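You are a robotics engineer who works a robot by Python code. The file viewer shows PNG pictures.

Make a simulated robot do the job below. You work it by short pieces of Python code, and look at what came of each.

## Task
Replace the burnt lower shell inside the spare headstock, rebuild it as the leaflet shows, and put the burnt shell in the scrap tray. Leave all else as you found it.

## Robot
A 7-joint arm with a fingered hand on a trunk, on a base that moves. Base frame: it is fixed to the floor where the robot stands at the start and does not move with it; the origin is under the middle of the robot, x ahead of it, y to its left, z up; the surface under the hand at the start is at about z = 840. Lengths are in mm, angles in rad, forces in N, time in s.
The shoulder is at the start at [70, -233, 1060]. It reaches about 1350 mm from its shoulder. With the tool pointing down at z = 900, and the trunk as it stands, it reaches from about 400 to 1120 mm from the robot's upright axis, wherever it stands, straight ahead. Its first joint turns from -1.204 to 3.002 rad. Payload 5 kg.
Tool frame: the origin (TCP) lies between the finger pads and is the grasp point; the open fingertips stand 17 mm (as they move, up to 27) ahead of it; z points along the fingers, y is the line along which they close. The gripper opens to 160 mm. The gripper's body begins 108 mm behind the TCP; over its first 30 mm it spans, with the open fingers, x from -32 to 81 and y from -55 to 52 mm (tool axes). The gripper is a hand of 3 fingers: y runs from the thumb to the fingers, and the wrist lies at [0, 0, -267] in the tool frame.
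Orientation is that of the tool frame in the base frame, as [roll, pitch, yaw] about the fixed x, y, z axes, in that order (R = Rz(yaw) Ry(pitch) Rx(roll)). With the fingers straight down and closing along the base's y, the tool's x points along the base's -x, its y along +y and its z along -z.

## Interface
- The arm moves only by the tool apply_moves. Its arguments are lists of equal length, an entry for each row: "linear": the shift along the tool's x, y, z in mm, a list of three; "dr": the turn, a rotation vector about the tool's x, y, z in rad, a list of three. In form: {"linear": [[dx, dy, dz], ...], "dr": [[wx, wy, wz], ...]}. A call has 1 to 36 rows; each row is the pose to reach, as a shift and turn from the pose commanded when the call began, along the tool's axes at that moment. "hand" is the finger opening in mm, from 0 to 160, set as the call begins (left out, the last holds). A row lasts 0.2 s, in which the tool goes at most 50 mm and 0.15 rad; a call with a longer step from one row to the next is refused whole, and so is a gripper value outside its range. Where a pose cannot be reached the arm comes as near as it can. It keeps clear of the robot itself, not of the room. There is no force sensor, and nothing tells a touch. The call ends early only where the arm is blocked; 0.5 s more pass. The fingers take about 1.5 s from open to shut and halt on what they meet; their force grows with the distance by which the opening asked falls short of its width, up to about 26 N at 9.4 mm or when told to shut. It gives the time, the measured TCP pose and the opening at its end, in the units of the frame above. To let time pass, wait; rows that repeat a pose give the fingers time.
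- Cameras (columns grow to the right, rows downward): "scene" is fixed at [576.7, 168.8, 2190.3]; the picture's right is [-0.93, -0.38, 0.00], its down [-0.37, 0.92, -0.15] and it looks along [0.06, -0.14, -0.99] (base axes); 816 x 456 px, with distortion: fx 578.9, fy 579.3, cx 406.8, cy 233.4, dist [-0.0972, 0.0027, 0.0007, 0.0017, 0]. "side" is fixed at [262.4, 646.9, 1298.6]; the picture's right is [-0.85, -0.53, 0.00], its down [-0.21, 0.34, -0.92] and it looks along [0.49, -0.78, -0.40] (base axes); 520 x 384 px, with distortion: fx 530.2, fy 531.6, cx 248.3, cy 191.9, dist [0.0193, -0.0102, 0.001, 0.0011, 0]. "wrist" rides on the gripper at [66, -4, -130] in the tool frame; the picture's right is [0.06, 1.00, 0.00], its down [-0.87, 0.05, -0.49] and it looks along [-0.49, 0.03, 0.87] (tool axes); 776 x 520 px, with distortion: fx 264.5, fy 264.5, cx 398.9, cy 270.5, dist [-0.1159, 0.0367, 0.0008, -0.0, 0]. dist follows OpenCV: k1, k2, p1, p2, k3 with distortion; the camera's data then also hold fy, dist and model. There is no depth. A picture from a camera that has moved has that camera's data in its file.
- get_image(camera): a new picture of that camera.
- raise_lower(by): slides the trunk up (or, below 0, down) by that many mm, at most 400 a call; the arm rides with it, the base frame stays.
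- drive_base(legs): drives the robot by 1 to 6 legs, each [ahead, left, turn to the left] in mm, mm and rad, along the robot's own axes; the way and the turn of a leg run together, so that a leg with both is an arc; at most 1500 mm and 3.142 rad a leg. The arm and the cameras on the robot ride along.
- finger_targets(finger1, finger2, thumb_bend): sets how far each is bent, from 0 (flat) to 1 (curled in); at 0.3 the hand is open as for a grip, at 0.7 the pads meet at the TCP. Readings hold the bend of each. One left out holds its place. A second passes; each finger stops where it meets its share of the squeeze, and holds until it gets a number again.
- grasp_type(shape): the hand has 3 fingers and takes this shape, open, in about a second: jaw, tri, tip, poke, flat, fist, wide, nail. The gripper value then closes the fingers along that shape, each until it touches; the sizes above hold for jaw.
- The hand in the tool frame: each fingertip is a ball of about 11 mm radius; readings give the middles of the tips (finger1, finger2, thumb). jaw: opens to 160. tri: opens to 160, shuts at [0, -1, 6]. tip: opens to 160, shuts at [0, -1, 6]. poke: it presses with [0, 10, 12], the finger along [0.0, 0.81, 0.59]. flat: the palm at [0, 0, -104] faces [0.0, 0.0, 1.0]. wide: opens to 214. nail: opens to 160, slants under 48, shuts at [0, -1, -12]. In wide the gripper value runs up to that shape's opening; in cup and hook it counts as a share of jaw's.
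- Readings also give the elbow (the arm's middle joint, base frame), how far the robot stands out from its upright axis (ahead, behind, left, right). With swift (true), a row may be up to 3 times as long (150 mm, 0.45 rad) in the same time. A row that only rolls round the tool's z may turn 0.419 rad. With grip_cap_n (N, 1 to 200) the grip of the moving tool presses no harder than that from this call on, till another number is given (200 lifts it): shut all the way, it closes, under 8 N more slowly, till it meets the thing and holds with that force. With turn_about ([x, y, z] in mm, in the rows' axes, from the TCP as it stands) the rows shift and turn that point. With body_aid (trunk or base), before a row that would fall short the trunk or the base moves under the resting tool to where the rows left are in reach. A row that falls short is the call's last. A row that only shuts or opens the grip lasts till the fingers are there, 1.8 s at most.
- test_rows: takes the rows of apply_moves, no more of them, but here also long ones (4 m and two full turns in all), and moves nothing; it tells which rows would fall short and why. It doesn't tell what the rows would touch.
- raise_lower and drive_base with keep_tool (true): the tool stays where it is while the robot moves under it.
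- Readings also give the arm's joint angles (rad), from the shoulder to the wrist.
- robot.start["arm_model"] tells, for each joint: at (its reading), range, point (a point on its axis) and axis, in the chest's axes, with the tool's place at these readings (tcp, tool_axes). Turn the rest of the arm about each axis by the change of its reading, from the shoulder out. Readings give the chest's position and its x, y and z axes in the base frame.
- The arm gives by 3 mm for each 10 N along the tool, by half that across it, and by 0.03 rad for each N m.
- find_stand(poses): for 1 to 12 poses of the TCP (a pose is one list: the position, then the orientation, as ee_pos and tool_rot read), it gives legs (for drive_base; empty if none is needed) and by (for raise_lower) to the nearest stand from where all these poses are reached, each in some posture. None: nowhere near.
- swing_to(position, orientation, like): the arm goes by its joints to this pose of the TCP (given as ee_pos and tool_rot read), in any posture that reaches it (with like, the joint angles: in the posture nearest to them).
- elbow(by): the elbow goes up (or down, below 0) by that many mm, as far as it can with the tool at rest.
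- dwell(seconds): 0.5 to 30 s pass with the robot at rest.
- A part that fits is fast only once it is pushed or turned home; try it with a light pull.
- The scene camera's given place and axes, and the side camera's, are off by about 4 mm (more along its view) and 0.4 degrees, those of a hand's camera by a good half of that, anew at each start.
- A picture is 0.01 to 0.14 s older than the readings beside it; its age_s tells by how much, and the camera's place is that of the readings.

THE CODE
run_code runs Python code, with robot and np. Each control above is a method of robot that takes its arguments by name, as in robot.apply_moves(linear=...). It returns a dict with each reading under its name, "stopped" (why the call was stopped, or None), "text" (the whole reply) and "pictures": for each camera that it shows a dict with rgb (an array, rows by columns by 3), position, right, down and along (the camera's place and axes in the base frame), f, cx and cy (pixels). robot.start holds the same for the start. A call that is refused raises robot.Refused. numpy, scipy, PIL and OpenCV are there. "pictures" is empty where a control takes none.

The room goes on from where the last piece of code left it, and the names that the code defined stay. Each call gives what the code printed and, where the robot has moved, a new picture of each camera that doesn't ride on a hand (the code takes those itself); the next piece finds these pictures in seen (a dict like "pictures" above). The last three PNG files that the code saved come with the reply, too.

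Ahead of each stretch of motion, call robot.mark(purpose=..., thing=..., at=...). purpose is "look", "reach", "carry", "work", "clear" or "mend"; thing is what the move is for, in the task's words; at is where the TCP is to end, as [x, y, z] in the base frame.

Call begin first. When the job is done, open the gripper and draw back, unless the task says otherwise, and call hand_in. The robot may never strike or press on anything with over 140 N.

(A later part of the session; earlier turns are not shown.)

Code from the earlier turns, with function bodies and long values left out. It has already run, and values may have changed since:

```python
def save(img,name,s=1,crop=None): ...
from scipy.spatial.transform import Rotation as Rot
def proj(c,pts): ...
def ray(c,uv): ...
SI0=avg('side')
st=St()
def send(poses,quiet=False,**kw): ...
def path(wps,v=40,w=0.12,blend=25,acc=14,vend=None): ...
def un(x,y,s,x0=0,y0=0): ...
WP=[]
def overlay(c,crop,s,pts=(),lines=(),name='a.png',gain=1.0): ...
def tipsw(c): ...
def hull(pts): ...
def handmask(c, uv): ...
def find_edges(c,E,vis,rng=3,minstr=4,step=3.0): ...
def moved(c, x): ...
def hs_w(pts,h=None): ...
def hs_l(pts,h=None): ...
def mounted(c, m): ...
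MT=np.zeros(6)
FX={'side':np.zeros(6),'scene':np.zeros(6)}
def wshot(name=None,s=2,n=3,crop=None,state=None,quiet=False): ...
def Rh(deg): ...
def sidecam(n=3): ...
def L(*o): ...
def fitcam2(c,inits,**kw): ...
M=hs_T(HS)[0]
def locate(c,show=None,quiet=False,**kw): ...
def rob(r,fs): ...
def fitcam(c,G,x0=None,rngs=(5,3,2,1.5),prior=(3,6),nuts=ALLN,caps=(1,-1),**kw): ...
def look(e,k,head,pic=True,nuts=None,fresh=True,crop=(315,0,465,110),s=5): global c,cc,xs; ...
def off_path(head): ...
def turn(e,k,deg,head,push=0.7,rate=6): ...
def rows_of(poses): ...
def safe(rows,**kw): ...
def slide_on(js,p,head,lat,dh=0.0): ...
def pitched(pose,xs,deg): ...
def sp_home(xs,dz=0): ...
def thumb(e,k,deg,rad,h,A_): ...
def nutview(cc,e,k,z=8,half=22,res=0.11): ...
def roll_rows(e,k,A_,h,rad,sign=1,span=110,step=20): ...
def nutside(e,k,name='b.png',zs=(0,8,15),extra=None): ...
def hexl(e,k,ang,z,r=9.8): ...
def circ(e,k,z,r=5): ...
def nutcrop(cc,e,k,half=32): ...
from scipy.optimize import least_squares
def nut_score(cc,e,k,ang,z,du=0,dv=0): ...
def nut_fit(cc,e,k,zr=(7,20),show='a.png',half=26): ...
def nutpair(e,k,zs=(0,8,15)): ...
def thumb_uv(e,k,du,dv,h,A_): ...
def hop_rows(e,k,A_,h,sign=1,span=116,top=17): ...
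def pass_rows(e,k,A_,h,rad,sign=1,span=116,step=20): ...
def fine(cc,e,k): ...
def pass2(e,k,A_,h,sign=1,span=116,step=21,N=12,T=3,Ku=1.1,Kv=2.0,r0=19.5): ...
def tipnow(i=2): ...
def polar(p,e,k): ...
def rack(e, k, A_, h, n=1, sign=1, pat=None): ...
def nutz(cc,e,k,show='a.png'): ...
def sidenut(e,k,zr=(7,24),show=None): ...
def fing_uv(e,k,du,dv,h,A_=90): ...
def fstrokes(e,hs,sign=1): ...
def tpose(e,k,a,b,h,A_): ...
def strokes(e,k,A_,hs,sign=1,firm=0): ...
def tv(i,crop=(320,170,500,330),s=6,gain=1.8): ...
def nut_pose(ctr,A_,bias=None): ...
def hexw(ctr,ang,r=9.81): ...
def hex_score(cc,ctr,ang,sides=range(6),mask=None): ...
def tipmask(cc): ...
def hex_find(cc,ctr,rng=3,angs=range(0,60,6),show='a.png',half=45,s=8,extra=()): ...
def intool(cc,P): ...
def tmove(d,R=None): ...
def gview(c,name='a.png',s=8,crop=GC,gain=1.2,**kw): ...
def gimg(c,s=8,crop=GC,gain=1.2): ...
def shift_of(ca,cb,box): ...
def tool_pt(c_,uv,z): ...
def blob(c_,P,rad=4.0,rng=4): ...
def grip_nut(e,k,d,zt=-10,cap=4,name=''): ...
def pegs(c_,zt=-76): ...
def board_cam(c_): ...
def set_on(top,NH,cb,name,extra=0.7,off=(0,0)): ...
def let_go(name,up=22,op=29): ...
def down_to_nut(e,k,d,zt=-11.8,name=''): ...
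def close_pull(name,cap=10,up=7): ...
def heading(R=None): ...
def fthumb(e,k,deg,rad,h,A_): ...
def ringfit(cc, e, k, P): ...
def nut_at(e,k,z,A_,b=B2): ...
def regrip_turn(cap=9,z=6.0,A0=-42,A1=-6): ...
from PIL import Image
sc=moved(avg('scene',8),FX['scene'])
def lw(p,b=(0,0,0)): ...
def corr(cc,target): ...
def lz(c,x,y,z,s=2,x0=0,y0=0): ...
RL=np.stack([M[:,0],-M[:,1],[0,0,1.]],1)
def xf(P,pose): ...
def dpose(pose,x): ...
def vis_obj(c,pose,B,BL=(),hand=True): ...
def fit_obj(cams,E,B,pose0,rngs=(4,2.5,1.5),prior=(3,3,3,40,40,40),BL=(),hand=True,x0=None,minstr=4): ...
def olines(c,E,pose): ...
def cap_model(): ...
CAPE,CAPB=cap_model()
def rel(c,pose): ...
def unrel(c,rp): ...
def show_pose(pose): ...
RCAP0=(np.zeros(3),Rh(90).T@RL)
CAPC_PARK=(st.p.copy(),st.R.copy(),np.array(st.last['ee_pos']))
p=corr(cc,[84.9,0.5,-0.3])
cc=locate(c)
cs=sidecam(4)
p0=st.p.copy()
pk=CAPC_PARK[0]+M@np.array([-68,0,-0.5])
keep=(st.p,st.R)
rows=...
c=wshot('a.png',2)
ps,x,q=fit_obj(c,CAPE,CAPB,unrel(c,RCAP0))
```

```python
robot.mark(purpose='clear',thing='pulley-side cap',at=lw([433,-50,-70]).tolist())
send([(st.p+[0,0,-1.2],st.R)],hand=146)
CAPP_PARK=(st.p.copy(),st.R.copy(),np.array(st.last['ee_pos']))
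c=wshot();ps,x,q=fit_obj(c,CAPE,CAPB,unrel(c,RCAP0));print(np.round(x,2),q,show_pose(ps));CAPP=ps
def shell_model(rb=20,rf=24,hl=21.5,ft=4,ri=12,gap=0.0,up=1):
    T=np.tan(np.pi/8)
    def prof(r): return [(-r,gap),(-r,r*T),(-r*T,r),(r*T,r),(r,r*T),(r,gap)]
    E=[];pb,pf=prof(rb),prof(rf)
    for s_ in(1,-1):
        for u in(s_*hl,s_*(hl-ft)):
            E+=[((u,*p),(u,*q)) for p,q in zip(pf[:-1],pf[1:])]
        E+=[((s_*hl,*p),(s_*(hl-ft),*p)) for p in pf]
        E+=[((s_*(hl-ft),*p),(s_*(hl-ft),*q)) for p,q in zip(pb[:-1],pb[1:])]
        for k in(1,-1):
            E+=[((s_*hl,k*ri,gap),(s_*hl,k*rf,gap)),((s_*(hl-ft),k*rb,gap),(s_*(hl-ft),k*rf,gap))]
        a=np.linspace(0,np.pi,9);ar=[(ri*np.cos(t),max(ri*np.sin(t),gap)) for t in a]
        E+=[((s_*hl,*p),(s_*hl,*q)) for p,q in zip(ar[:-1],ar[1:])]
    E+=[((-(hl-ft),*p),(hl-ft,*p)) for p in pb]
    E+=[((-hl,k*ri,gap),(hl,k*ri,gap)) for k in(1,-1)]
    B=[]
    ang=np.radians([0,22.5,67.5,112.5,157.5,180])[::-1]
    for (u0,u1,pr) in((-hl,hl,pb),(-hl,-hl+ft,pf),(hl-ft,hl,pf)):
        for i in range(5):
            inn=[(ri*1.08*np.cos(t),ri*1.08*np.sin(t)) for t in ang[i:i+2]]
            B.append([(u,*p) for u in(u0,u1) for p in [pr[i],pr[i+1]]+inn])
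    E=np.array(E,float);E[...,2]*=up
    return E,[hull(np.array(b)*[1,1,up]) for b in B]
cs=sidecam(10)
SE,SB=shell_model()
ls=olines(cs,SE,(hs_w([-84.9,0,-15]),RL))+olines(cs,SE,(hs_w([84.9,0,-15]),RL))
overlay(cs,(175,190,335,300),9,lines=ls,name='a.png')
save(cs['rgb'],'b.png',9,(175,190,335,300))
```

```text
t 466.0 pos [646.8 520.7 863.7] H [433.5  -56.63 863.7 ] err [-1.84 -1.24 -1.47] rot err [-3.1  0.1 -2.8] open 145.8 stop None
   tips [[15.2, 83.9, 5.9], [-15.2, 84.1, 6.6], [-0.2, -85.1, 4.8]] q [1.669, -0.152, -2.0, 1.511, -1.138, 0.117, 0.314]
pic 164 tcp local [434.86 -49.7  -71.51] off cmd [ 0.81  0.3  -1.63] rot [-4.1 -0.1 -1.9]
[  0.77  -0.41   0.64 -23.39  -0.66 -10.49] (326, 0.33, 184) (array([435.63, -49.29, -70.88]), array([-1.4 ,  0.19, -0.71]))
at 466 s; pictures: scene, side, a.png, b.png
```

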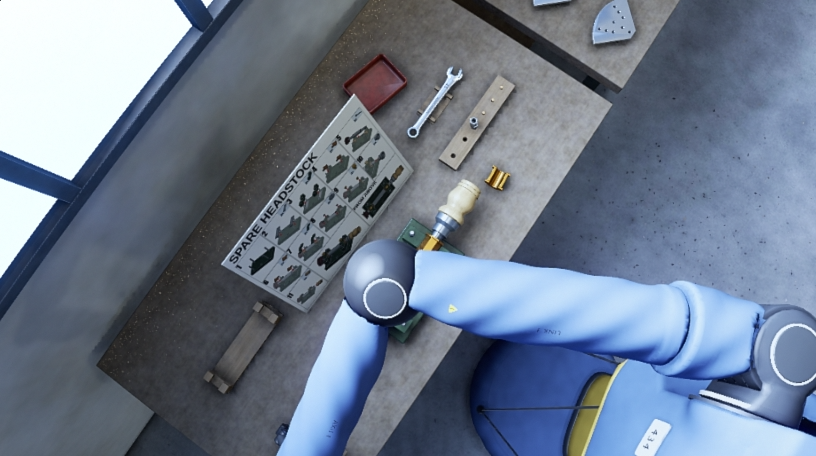

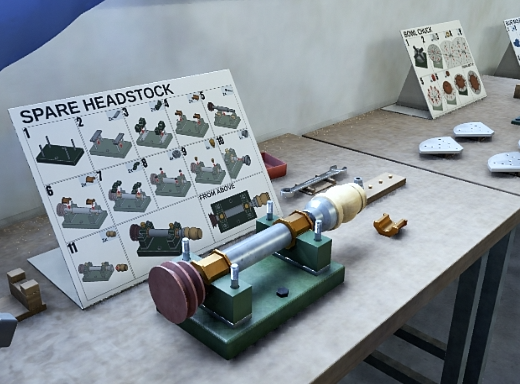

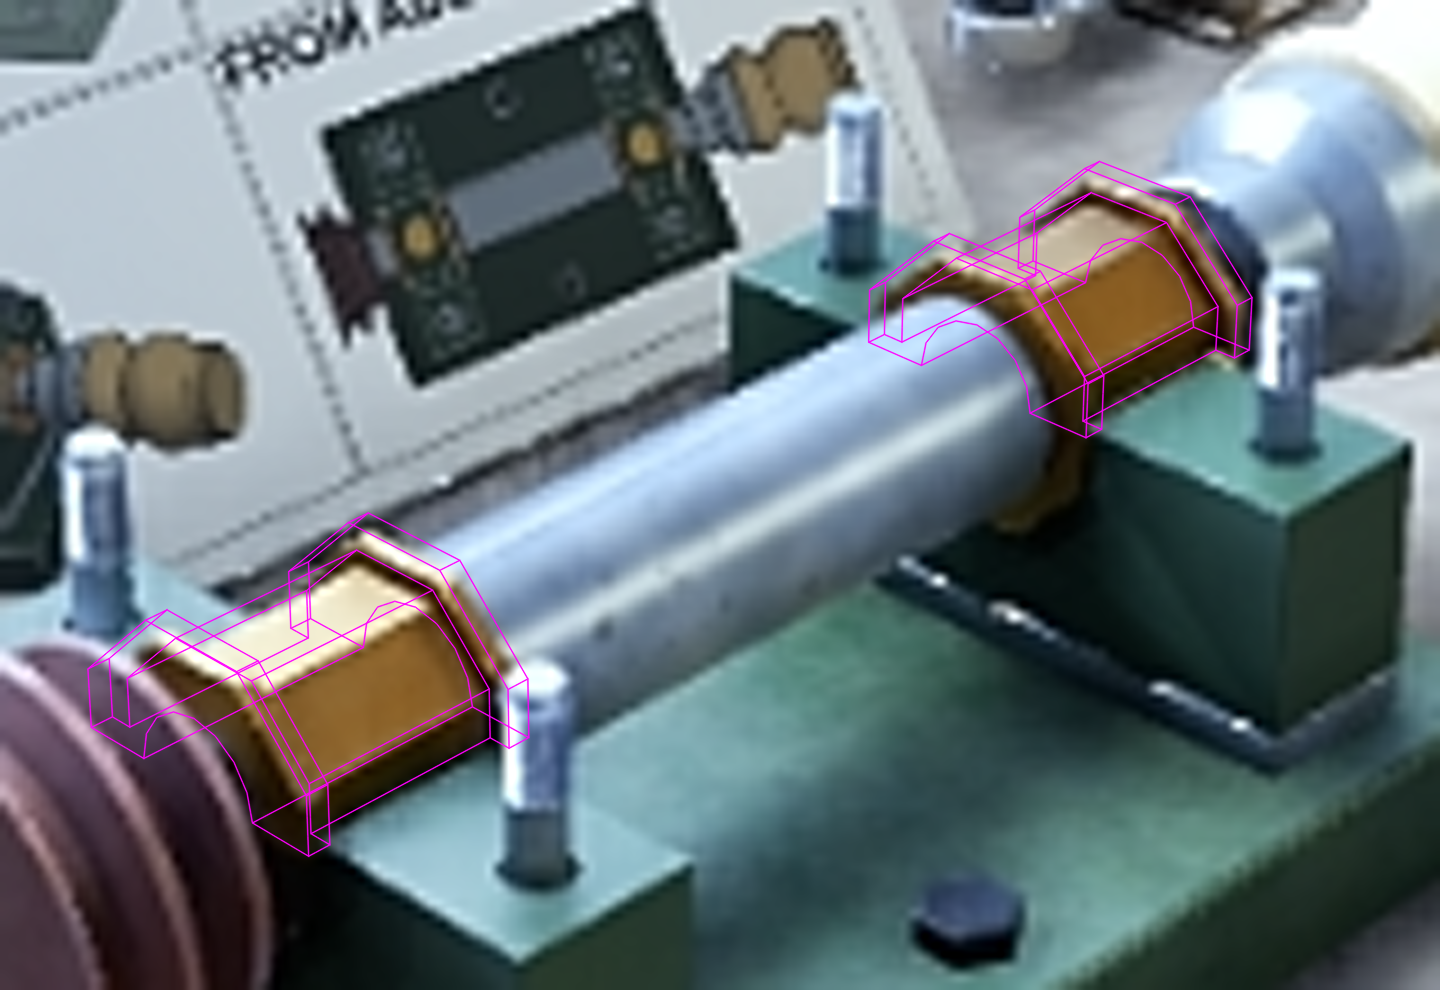

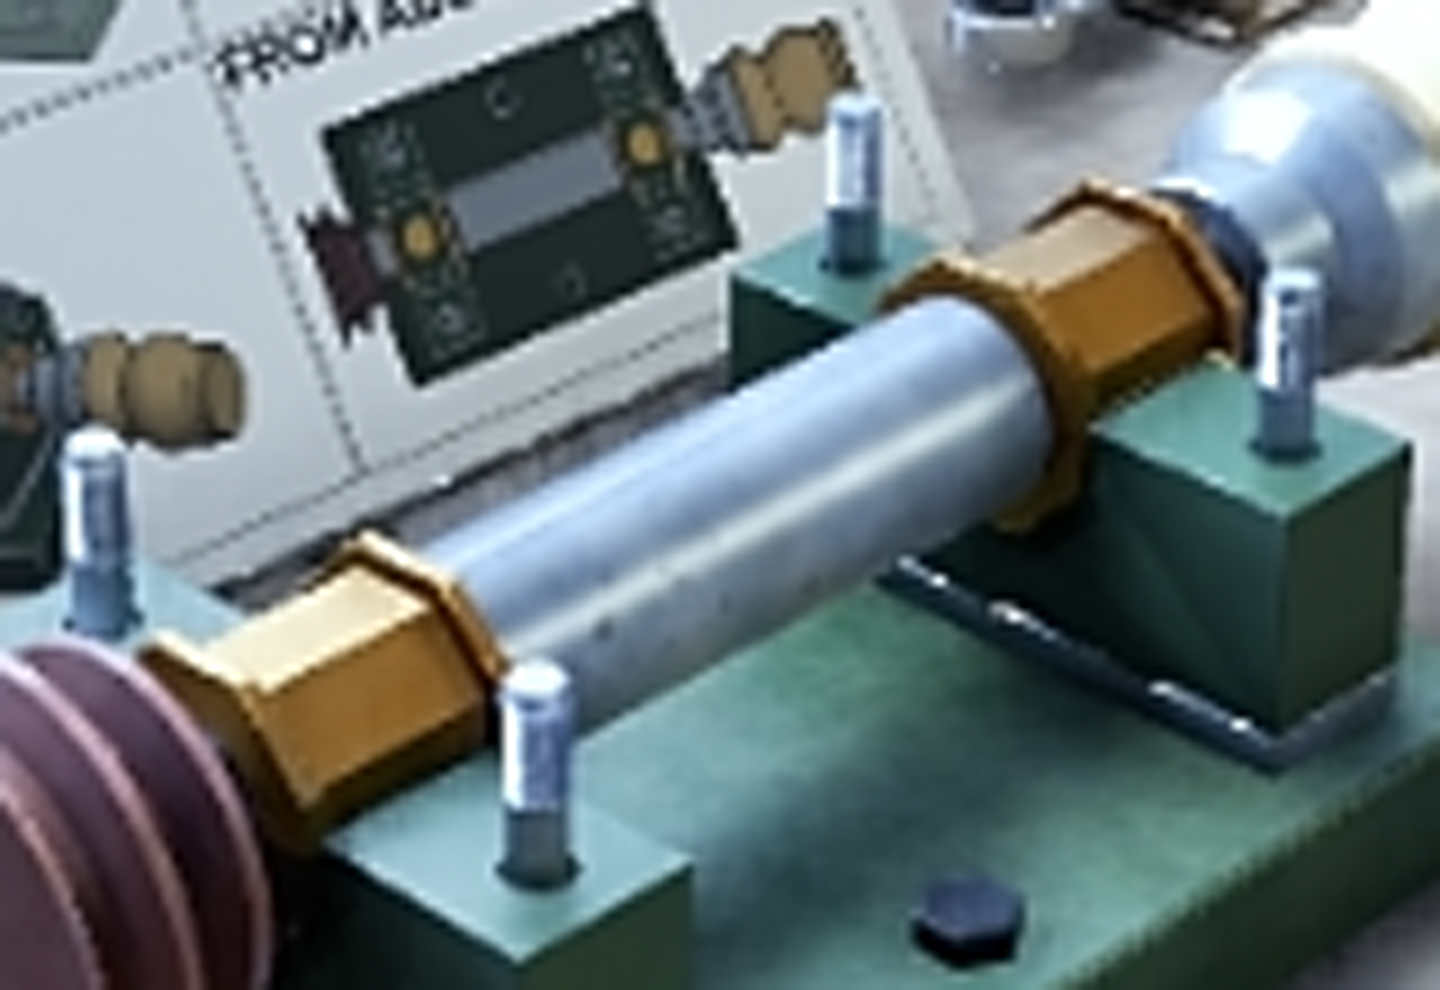

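```python
c106,c116,c54=[mounted(WP[i],MT) for i in(106,116,54)]
# hand-picked corners: split-face corners of the flanges
a=L((c106,un(930-770,428,7,411,347)),(c54,un(935-770,1140-630,7,621,297)))
b=L((c106,un(1225-770,515,7,411,347)),(c54,un(1305-770,1112-630,7,621,297)),(c116,un(697,1045-630,7,551,224)))
c_=L((c106,un(1110-770,232,7,411,347)),(c54,un(1095-770,885-630,7,621,297)))
d=L((c54,un(1535-770,858-630,7,621,297)),(c116,un(660,705-630,7,551,224)))
print(a,b,c_,d)
ctr=np.mean([a[0],b[0],c_[0],d[0]],0);ax=(a[0]+b[0]-c_[0]-d[0])/2;print(ctr,ax,np.linalg.norm(a[0]-b[0]),np.linalg.norm(c_[0]-d[0]))
def rz(deg): return Rot.from_euler('z',np.radians(deg)).as_matrix()
yaw=-np.degrees(np.arctan2(ax[1],ax[0]));NS0=(hs_w(ctr),rz(yaw)@RL)
def fit_dims(cams,poses,dims,up,rngs=(3,2,1.5,1.2),BL=()):
    n=len(cams);x=np.concatenate([dims,np.zeros(6*n)])
    for rg in rngs:
        E,B=shell_model(*x[:5],up=up);obs=[]
        for i,c_ in enumerate(cams):
            ps=dpose(poses[i],x[5+6*i:11+6*i])
            obs.append(find_edges(c_,xf(E,ps),vis_obj(c_,ps,B,BL,False),rg,5,1.5))
        def f(x):
            E=shell_model_E(*x[:5],up=up);r=[]
            for i,(I,S_,uv,nr) in enumerate(obs):
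                P=E[I,0]+(E[I,1]-E[I,0])*S_[:,None];xi=x[5+6*i:11+6*i]
                r+=[rob(((proj(cams[i],xf(P,dpose(poses[i],xi)))-uv)*nr).sum(1),rg*.25)/0.7,xi/[1.5,1.5,1.5,10,10,25]]
            return np.concatenate(r)
        x=least_squares(f,x).x
    return x
def shell_model_E(*a,**k):
    global hull
    h=hull;hull=lambda b:None
    try: return shell_model(*a,**k)[0]
    finally: hull=h
cams=[c106,c116,c54]
x=fit_dims(cams,[NS0]*3,[19,22,21,3,12],-1);print(np.round(x[:5],2),np.round(x[5:].reshape(-1,6),1),yaw)
E,B=shell_model(*x[:5],up=-1);tiles=[]
for i,(c_,o) in enumerate(zip(cams,[(411,347),(551,224),(621,297)])):
    overlay(c_,(o[0],o[1],o[0]+115,o[1]+90),7,lines=olines(c_,E,dpose(NS0,x[5+6*i:11+6*i])),name='t.png');tiles.append(np.array(Image.open('t.png')))
Image.fromarray(np.vstack([np.hstack(tiles[:2]),np.hstack([tiles[2],tiles[2]*0])])).save('a.png')
```

```text
(array([-291.55,  -23.83,  -78.49]), array([0.1, 0.1])) (array([-302.71,  -60.09,  -72.9 ]), array([1.4, 1. , 1. ])) (array([-333.63,  -16.73,  -77.83]), array([0.2, 0.2])) (array([-341.6 ,  -57.59,  -75.07]), array([0.1, 0.1]))
[-317.37  -39.56  -76.07] [40.48 -4.8   0.76] 38.35265339395473 41.72968867256266
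[19.05 22.66 21.7   3.66 12.66] [[ -1.4   0.3   0.7   7.5   0.4 -11.3]
 [ -0.1  -1.8  -0.5   7.8  -3.5 -20.4]
 [  0.3   0.9  -0.8   7.   -2.9 -10.7]] 6.757149695179984
at 466 s; pictures: t.png, a.png
```

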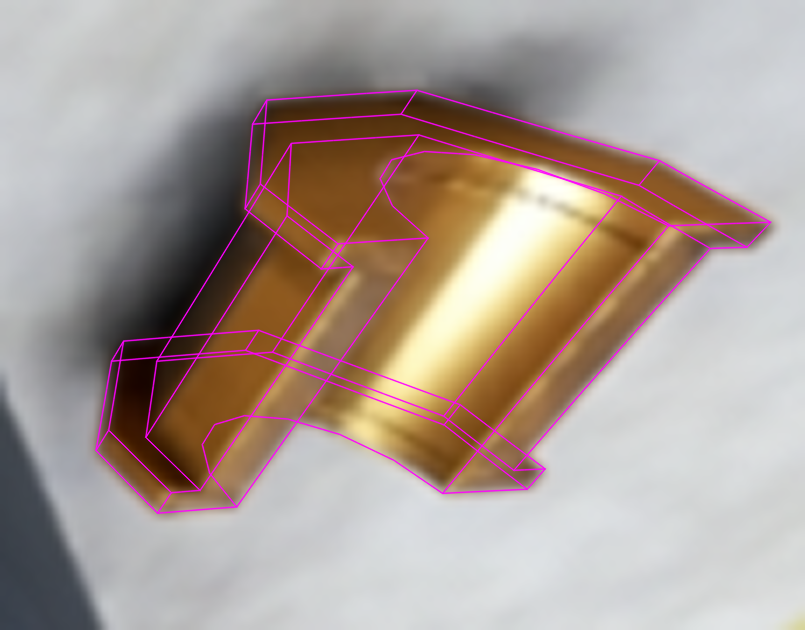

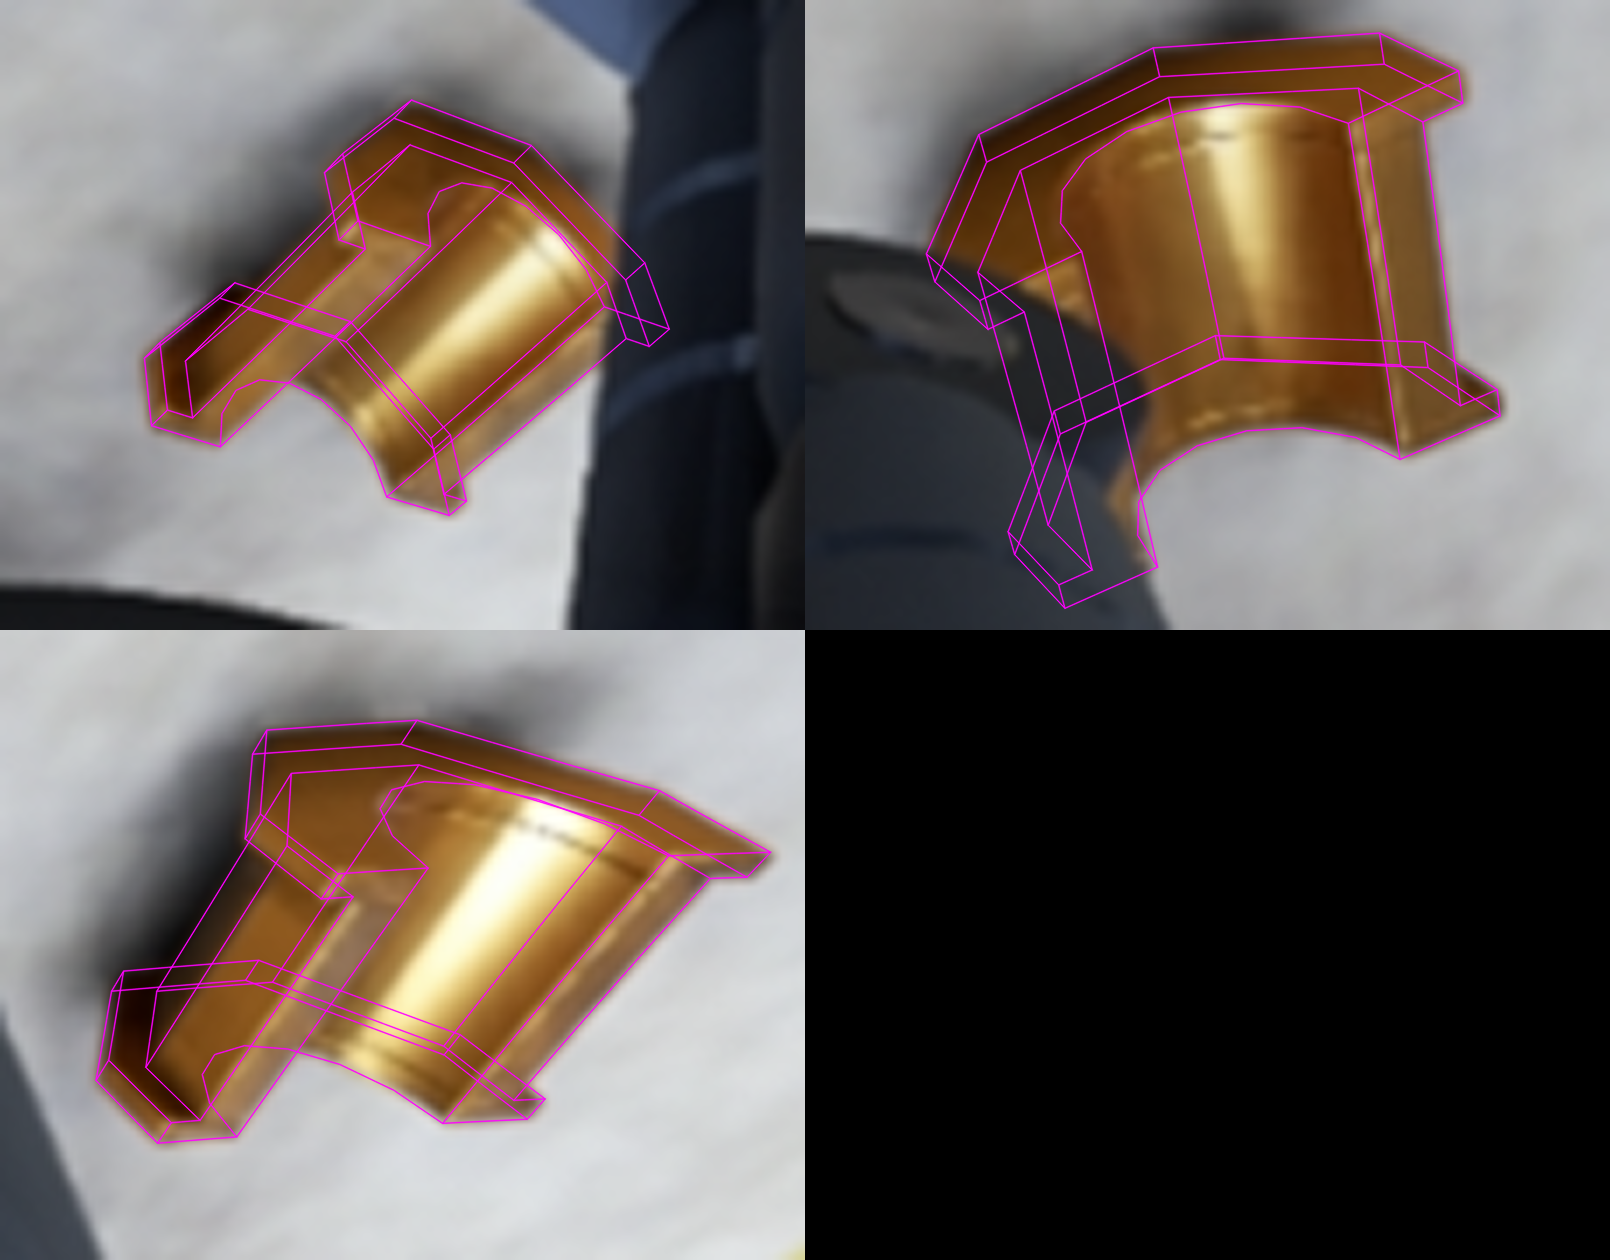

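```python
SD=[18.5,22,21,3.5,12.3]
SEU,SBU=shell_model(*SD,up=1);SEL,SBL=shell_model(*SD,up=-1)
# sc is the earlier scene picture with the cradle in free view
uv=proj(sc,hs_w([340,220,-70]))[0].round().astype(int);print(uv)
x0,y0=uv[0]-55,uv[1]-60
save((255*(sc['rgb']/255.)**0.7).astype(np.uint8),'a.png',10,(x0,y0,x0+130,y0+115));print(x0,y0)
cs0=SI0 if isinstance(SI0,dict) else None
print(type(SI0))
cs0=moved(SI0,FX['side'])
save((255*(cs0['rgb']/255.)**0.7).astype(np.uint8),'b.png',12,(0,245,110,345))
Pc=hs_w([250,220,-60])
for i,c in enumerate(WP):
    uv=proj(c,Pc)[0];d=(Pc-c['position']);
    if d@c['along']>0.5*np.linalg.norm(d) and 20<uv[0]<756 and 20<uv[1]<420 and np.linalg.norm(d)<380 and handmask(c,uv[None])[0]: print(i,np.round(uv),round(np.linalg.norm(d)))
```

```text
[243 347]
188 287
<class 'dict'>
1 [427. 245.] 371
45 [376. 325.] 276
46 [377. 335.] 268
47 [380. 349.] 280
124 [639. 297.] 330
125 [641. 296.] 330
128 [640. 289.] 321
129 [640. 289.] 321
145 [664. 258.] 324
146 [661. 259.] 325
148 [642. 291.] 331
149 [642. 292.] 331
at 466 s; pictures: a.png, b.png
```

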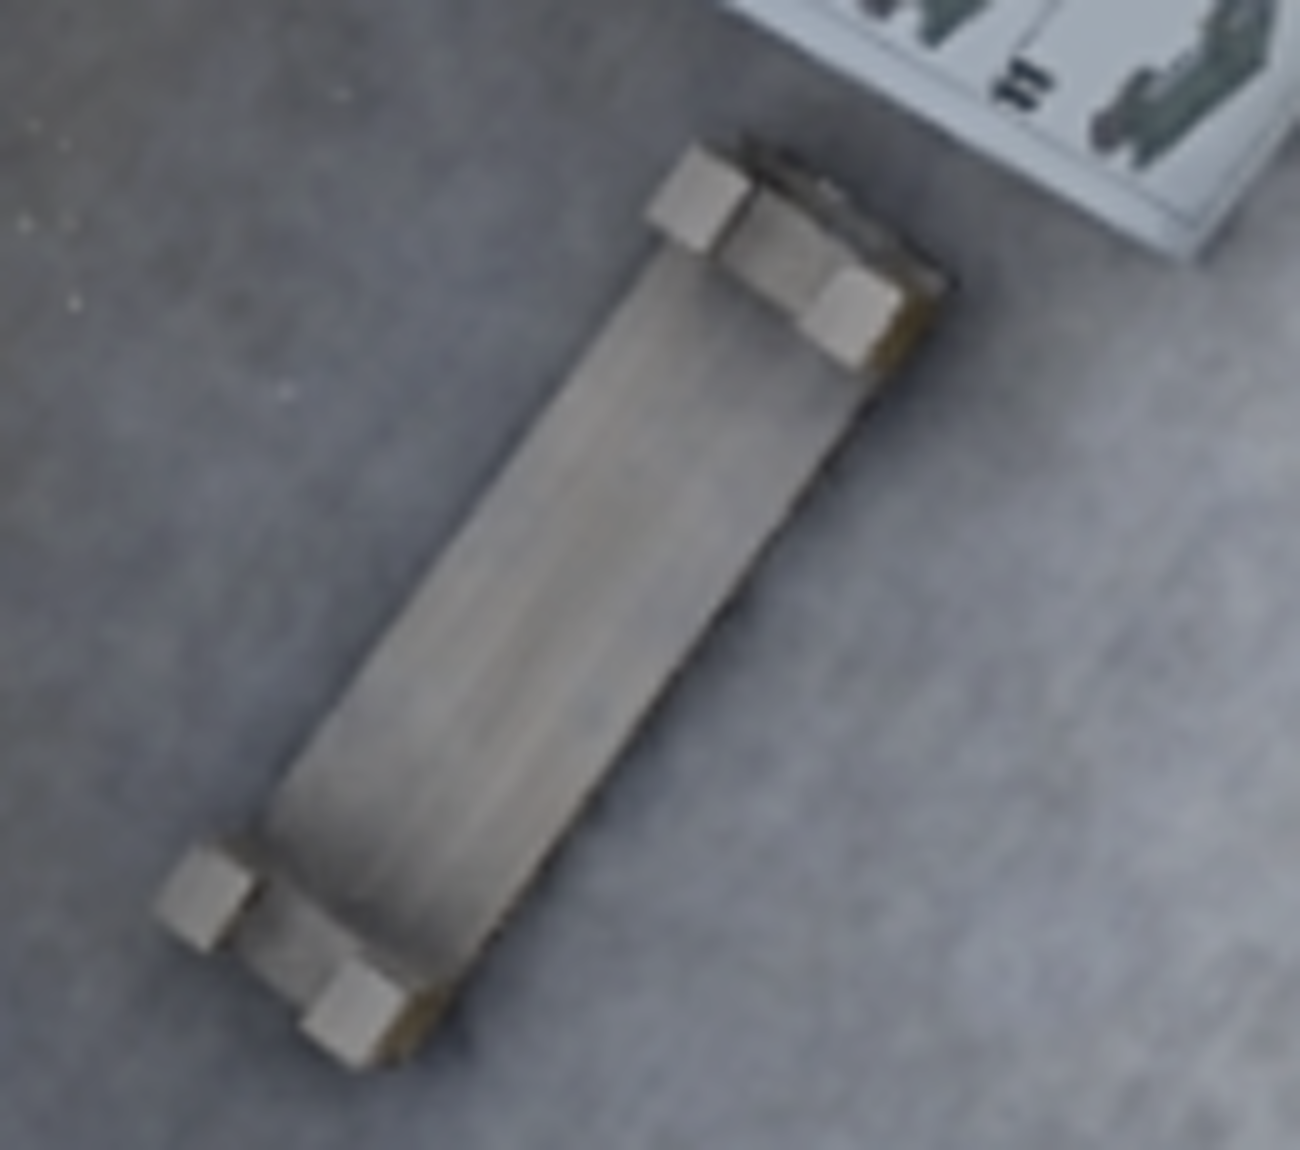

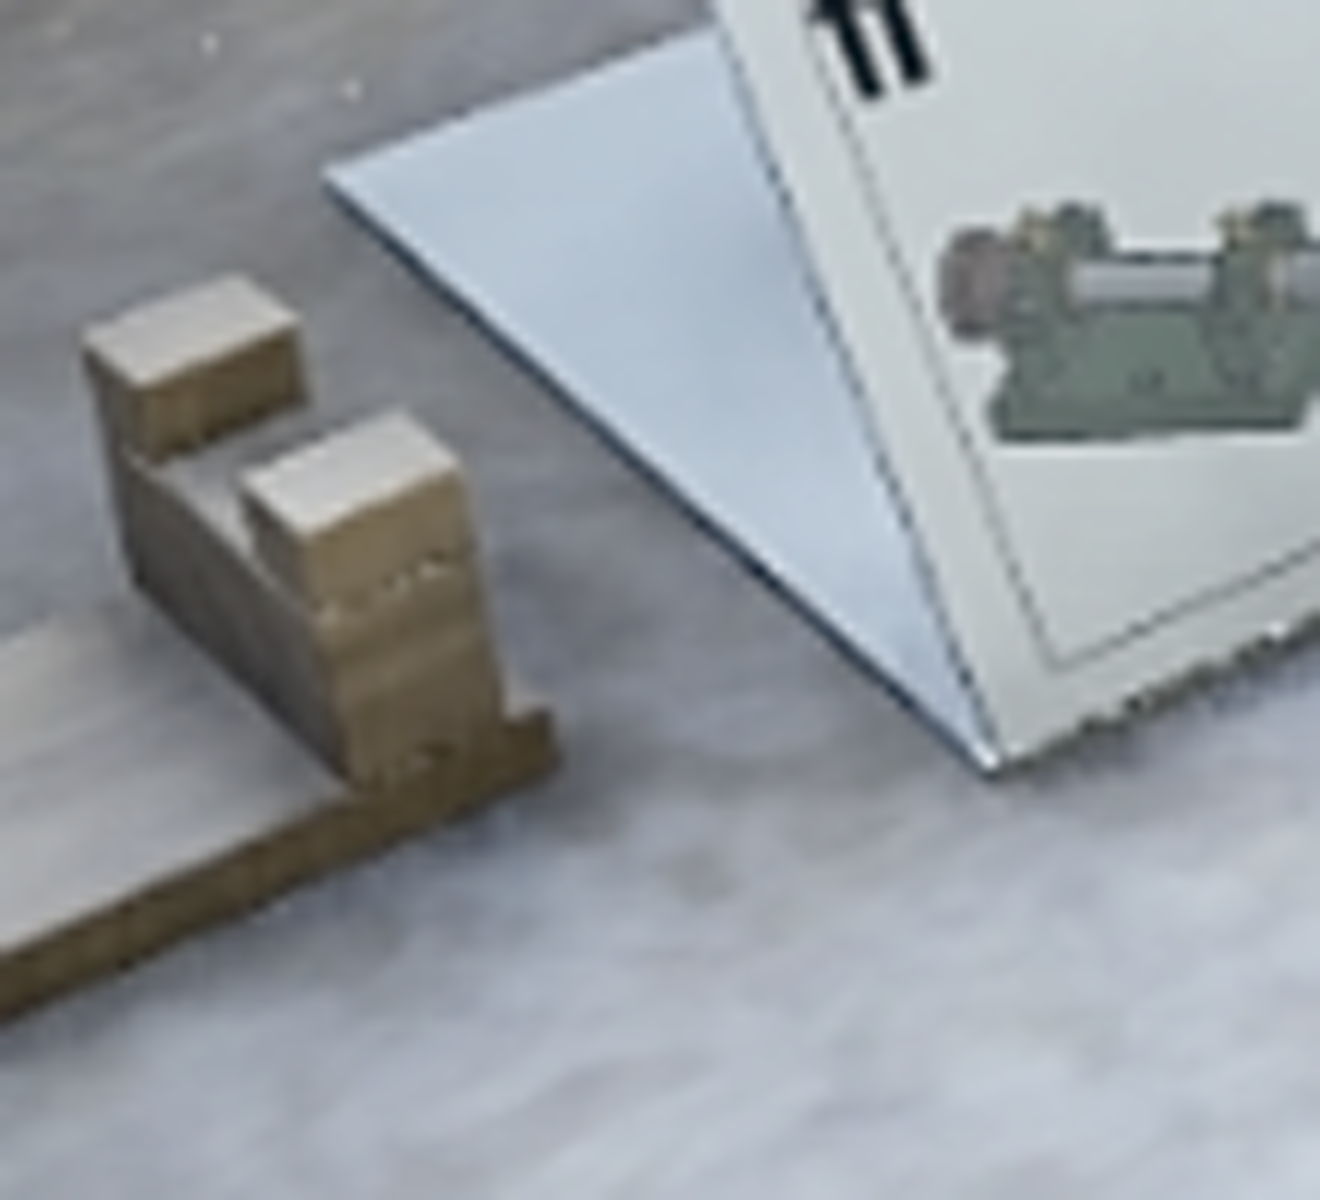

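```python
S=lambda x,y:(sc,un(x,y,10,188,287));D_=lambda x,y:(cs0,un(x,y,12,0,245))
pairs={'far cheek +u+v':((645,213),(84,338)),'far cheek +u-v':((705,252),(135,388)),'far cheek -u-v':((752,182),(300,320)),'far cheek -u+v':((695,143),(237,275)),
'near +u+v':((798,328),(240,478)),'near +u-v':((858,368),(305,535)),'near -u-v':((905,298),(465,462)),'near -u+v':((848,260),(400,410)),'leaf':((1193,262),(990,772))}
for k,(a,b) in pairs.items(): print(k,L(S(*a),D_(*b)))
for z in(-48,):
    print([lz(sc,*q,z,10,188,287) for q in[(155,905),(205,950),(255,882),(203,843),(303,1028),(360,1070),(408,998),(352,958)]])
print(lz(cs0,558,770,-94.5,12,0,245),lz(cs0,325,185,-94.5,12,0,245),lz(cs0,990,775,-94.5,12,0,245))
save((255*(WP[46]['rgb']/255.)**0.8).astype(np.uint8),'a.png',2)
save((255*(WP[128]['rgb']/255.)**0.8).astype(np.uint8),'b.png',6,(560,200,776,400))
```

```text
far cheek +u+v (array([253.28, 250.9 , -52.18]), array([0.3, 0.3]))
far cheek +u-v (array([253.12, 234.8 , -52.03]), array([0.5, 0.5]))
far cheek -u-v (array([233.69, 234.96, -51.53]), array([0.1, 0.1]))
far cheek -u+v (array([234.27, 250.97, -51.91]), array([0.1, 0.1]))
near +u+v (array([253.73, 206.84, -51.38]), array([0.4, 0.4]))
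near +u-v (array([253.28, 190.56, -51.71]), array([0.2, 0.2]))
near -u-v (array([234.29, 190.85, -51.07]), array([0.4, 0.4]))
near -u+v (array([234.82, 206.39, -50.8 ]), array([0.4, 0.4]))
leaf (array([195.26, 148.96, -93.49]), array([0.9, 0.9]))
[array([441.3, 249.9, -48. ]), array([442.5, 234.6, -48. ]), array([423.8, 234.3, -48. ]), array([423.9, 249.1, -48. ]), array([443.2, 206.3, -48. ]), array([443.1, 190.3, -48. ]), array([424. , 190.8, -48. ]), array([424.3, 206.4, -48. ])]
[230.9 188.2 -94.5] [190.8 337.9 -94.5] [195.7 150.4 -94.5]
at 466 s; pictures: a.png, b.png
```

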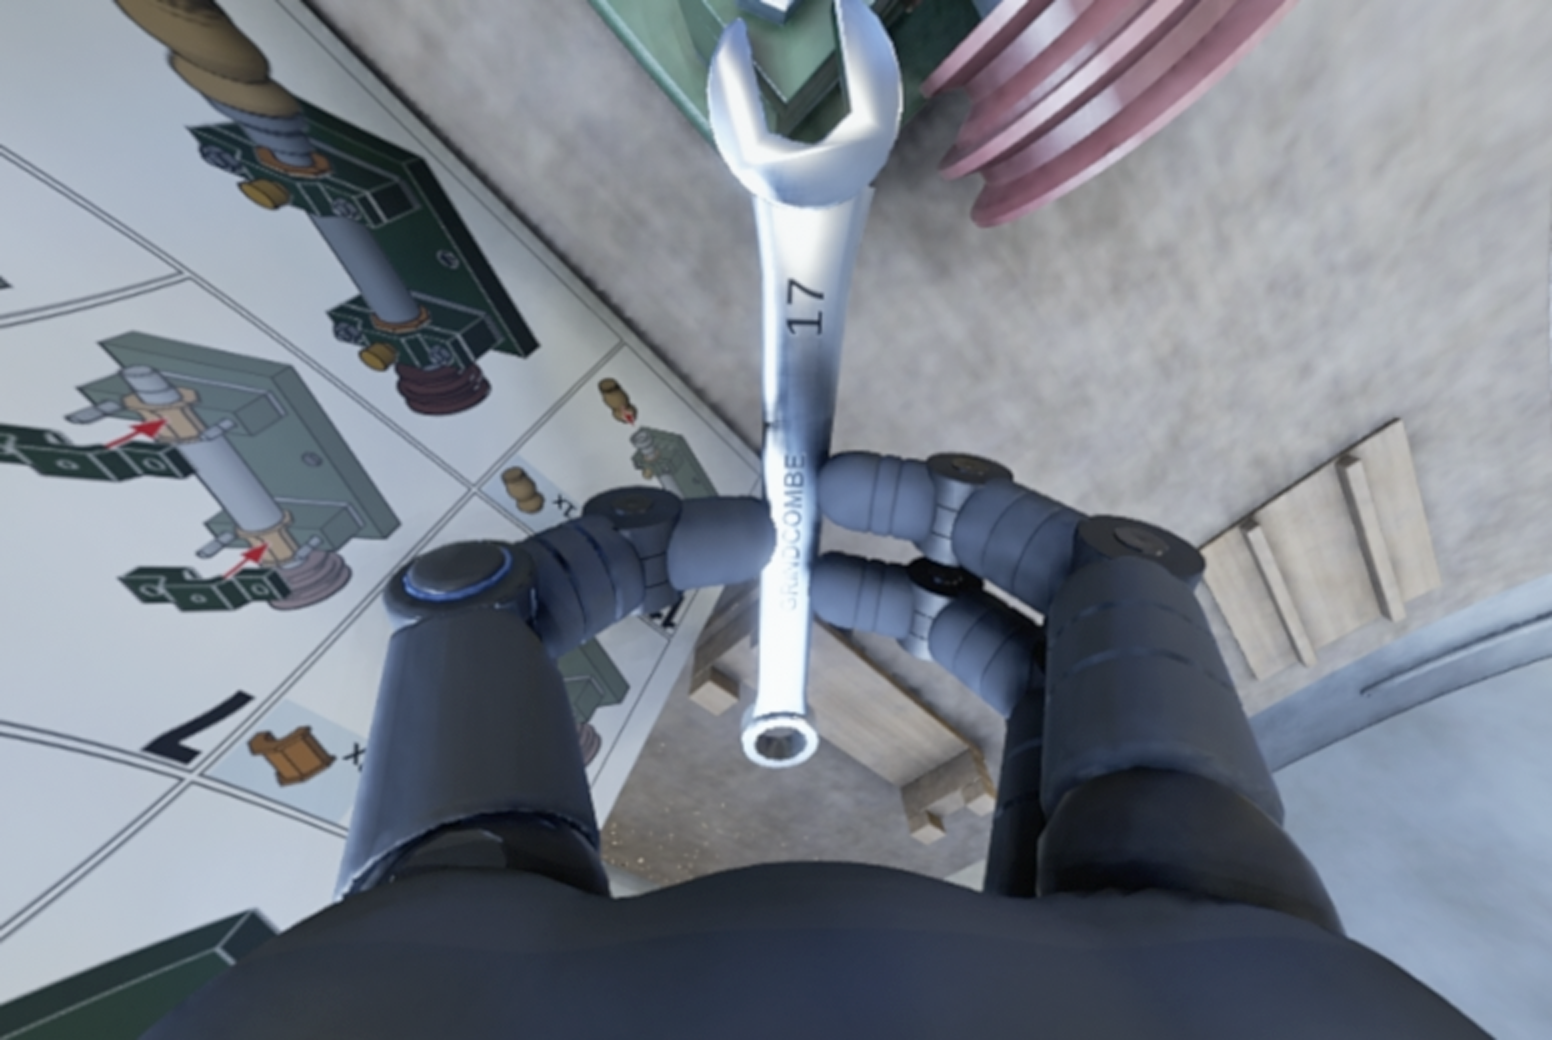

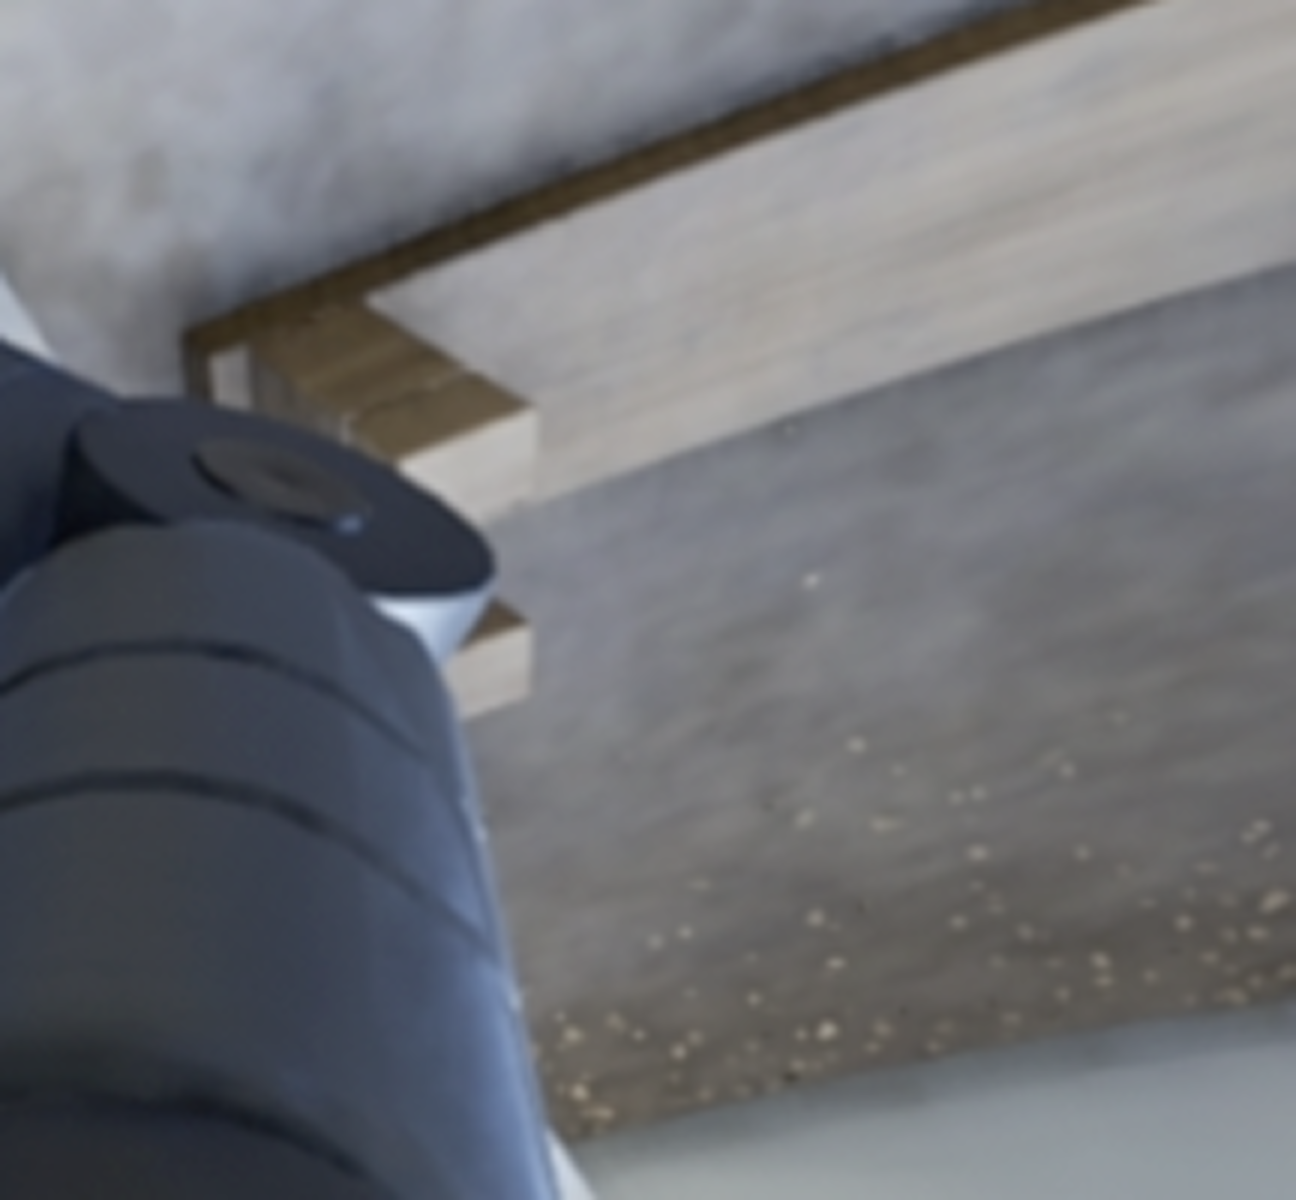

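```python
def sil_r(c,uv):
    "closest approach of a pixel's ray to the spindle axis: (u, r)"
    o,d=ray(c,uv);o=hs_l(o);d=M.T@d
    t=-(o[1]*d[1]+(o[2]+15)*d[2])/(d[1]**2+d[2]**2);p=o+t*d
    return np.round([p[0],np.hypot(p[1],p[2]+15)],1)
c154=locate(mounted(WP[154],MT),quiet=True);c160=locate(mounted(WP[160],MT),quiet=True)
def rings(c,prof,pose=None,n=48):
    pose=pose or (hs_w([0,0,-15]),RL);a=np.linspace(0,2*np.pi,n+1)
    return [proj(c,xf(np.stack([np.full(n+1,u),r*np.cos(a),r*np.sin(a)],1),pose)) for u,r in prof]
PROF=[(63,18),(-63,18),(119,30),(121.5,30),(136,36),(139,36),(154,36),(157,36),(-124,12),(-124,19),(-144,19),(-152,27),(-172,27),(-172,31),(-182,31),(-198,25),(-228,33),(-255,27),(-265,29),(-268,27)]
overlay(cs,(140,170,380,340),6,lines=rings(cs,PROF),name='a.png')
overlay(c154,(300,0,520,260),5,lines=rings(c154,PROF),name='b.png')
c46=locate(mounted(WP[46],MT),quiet=True)
overlay(c160,(330,190,470,370),7,lines=rings(c160,PROF),name='c.png')
print([sil_r(c154,un(*q,2)) for q in[(707,15),(957,15),(743,125),(908,135),(707,185),(932,205),(723,250),(910,265),(750,350),(872,350),(768,400),(845,400)]])
```

```text
[array([-207.7,   31.4]), array([-211.2,   30.8]), array([-185.7,   22. ]), array([-186.1,   22.5]), array([-170.6,   31.5]), array([-169.6,   31.3]), array([-154.3,   27. ]), array([-153.8,   27.5]), array([-126.1,   18.5]), array([-128.7,   19.4]), array([-110.4,   12.3]), array([-112.1,   12.7])]
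at 466 s; pictures: a.png, b.png, c.png
```

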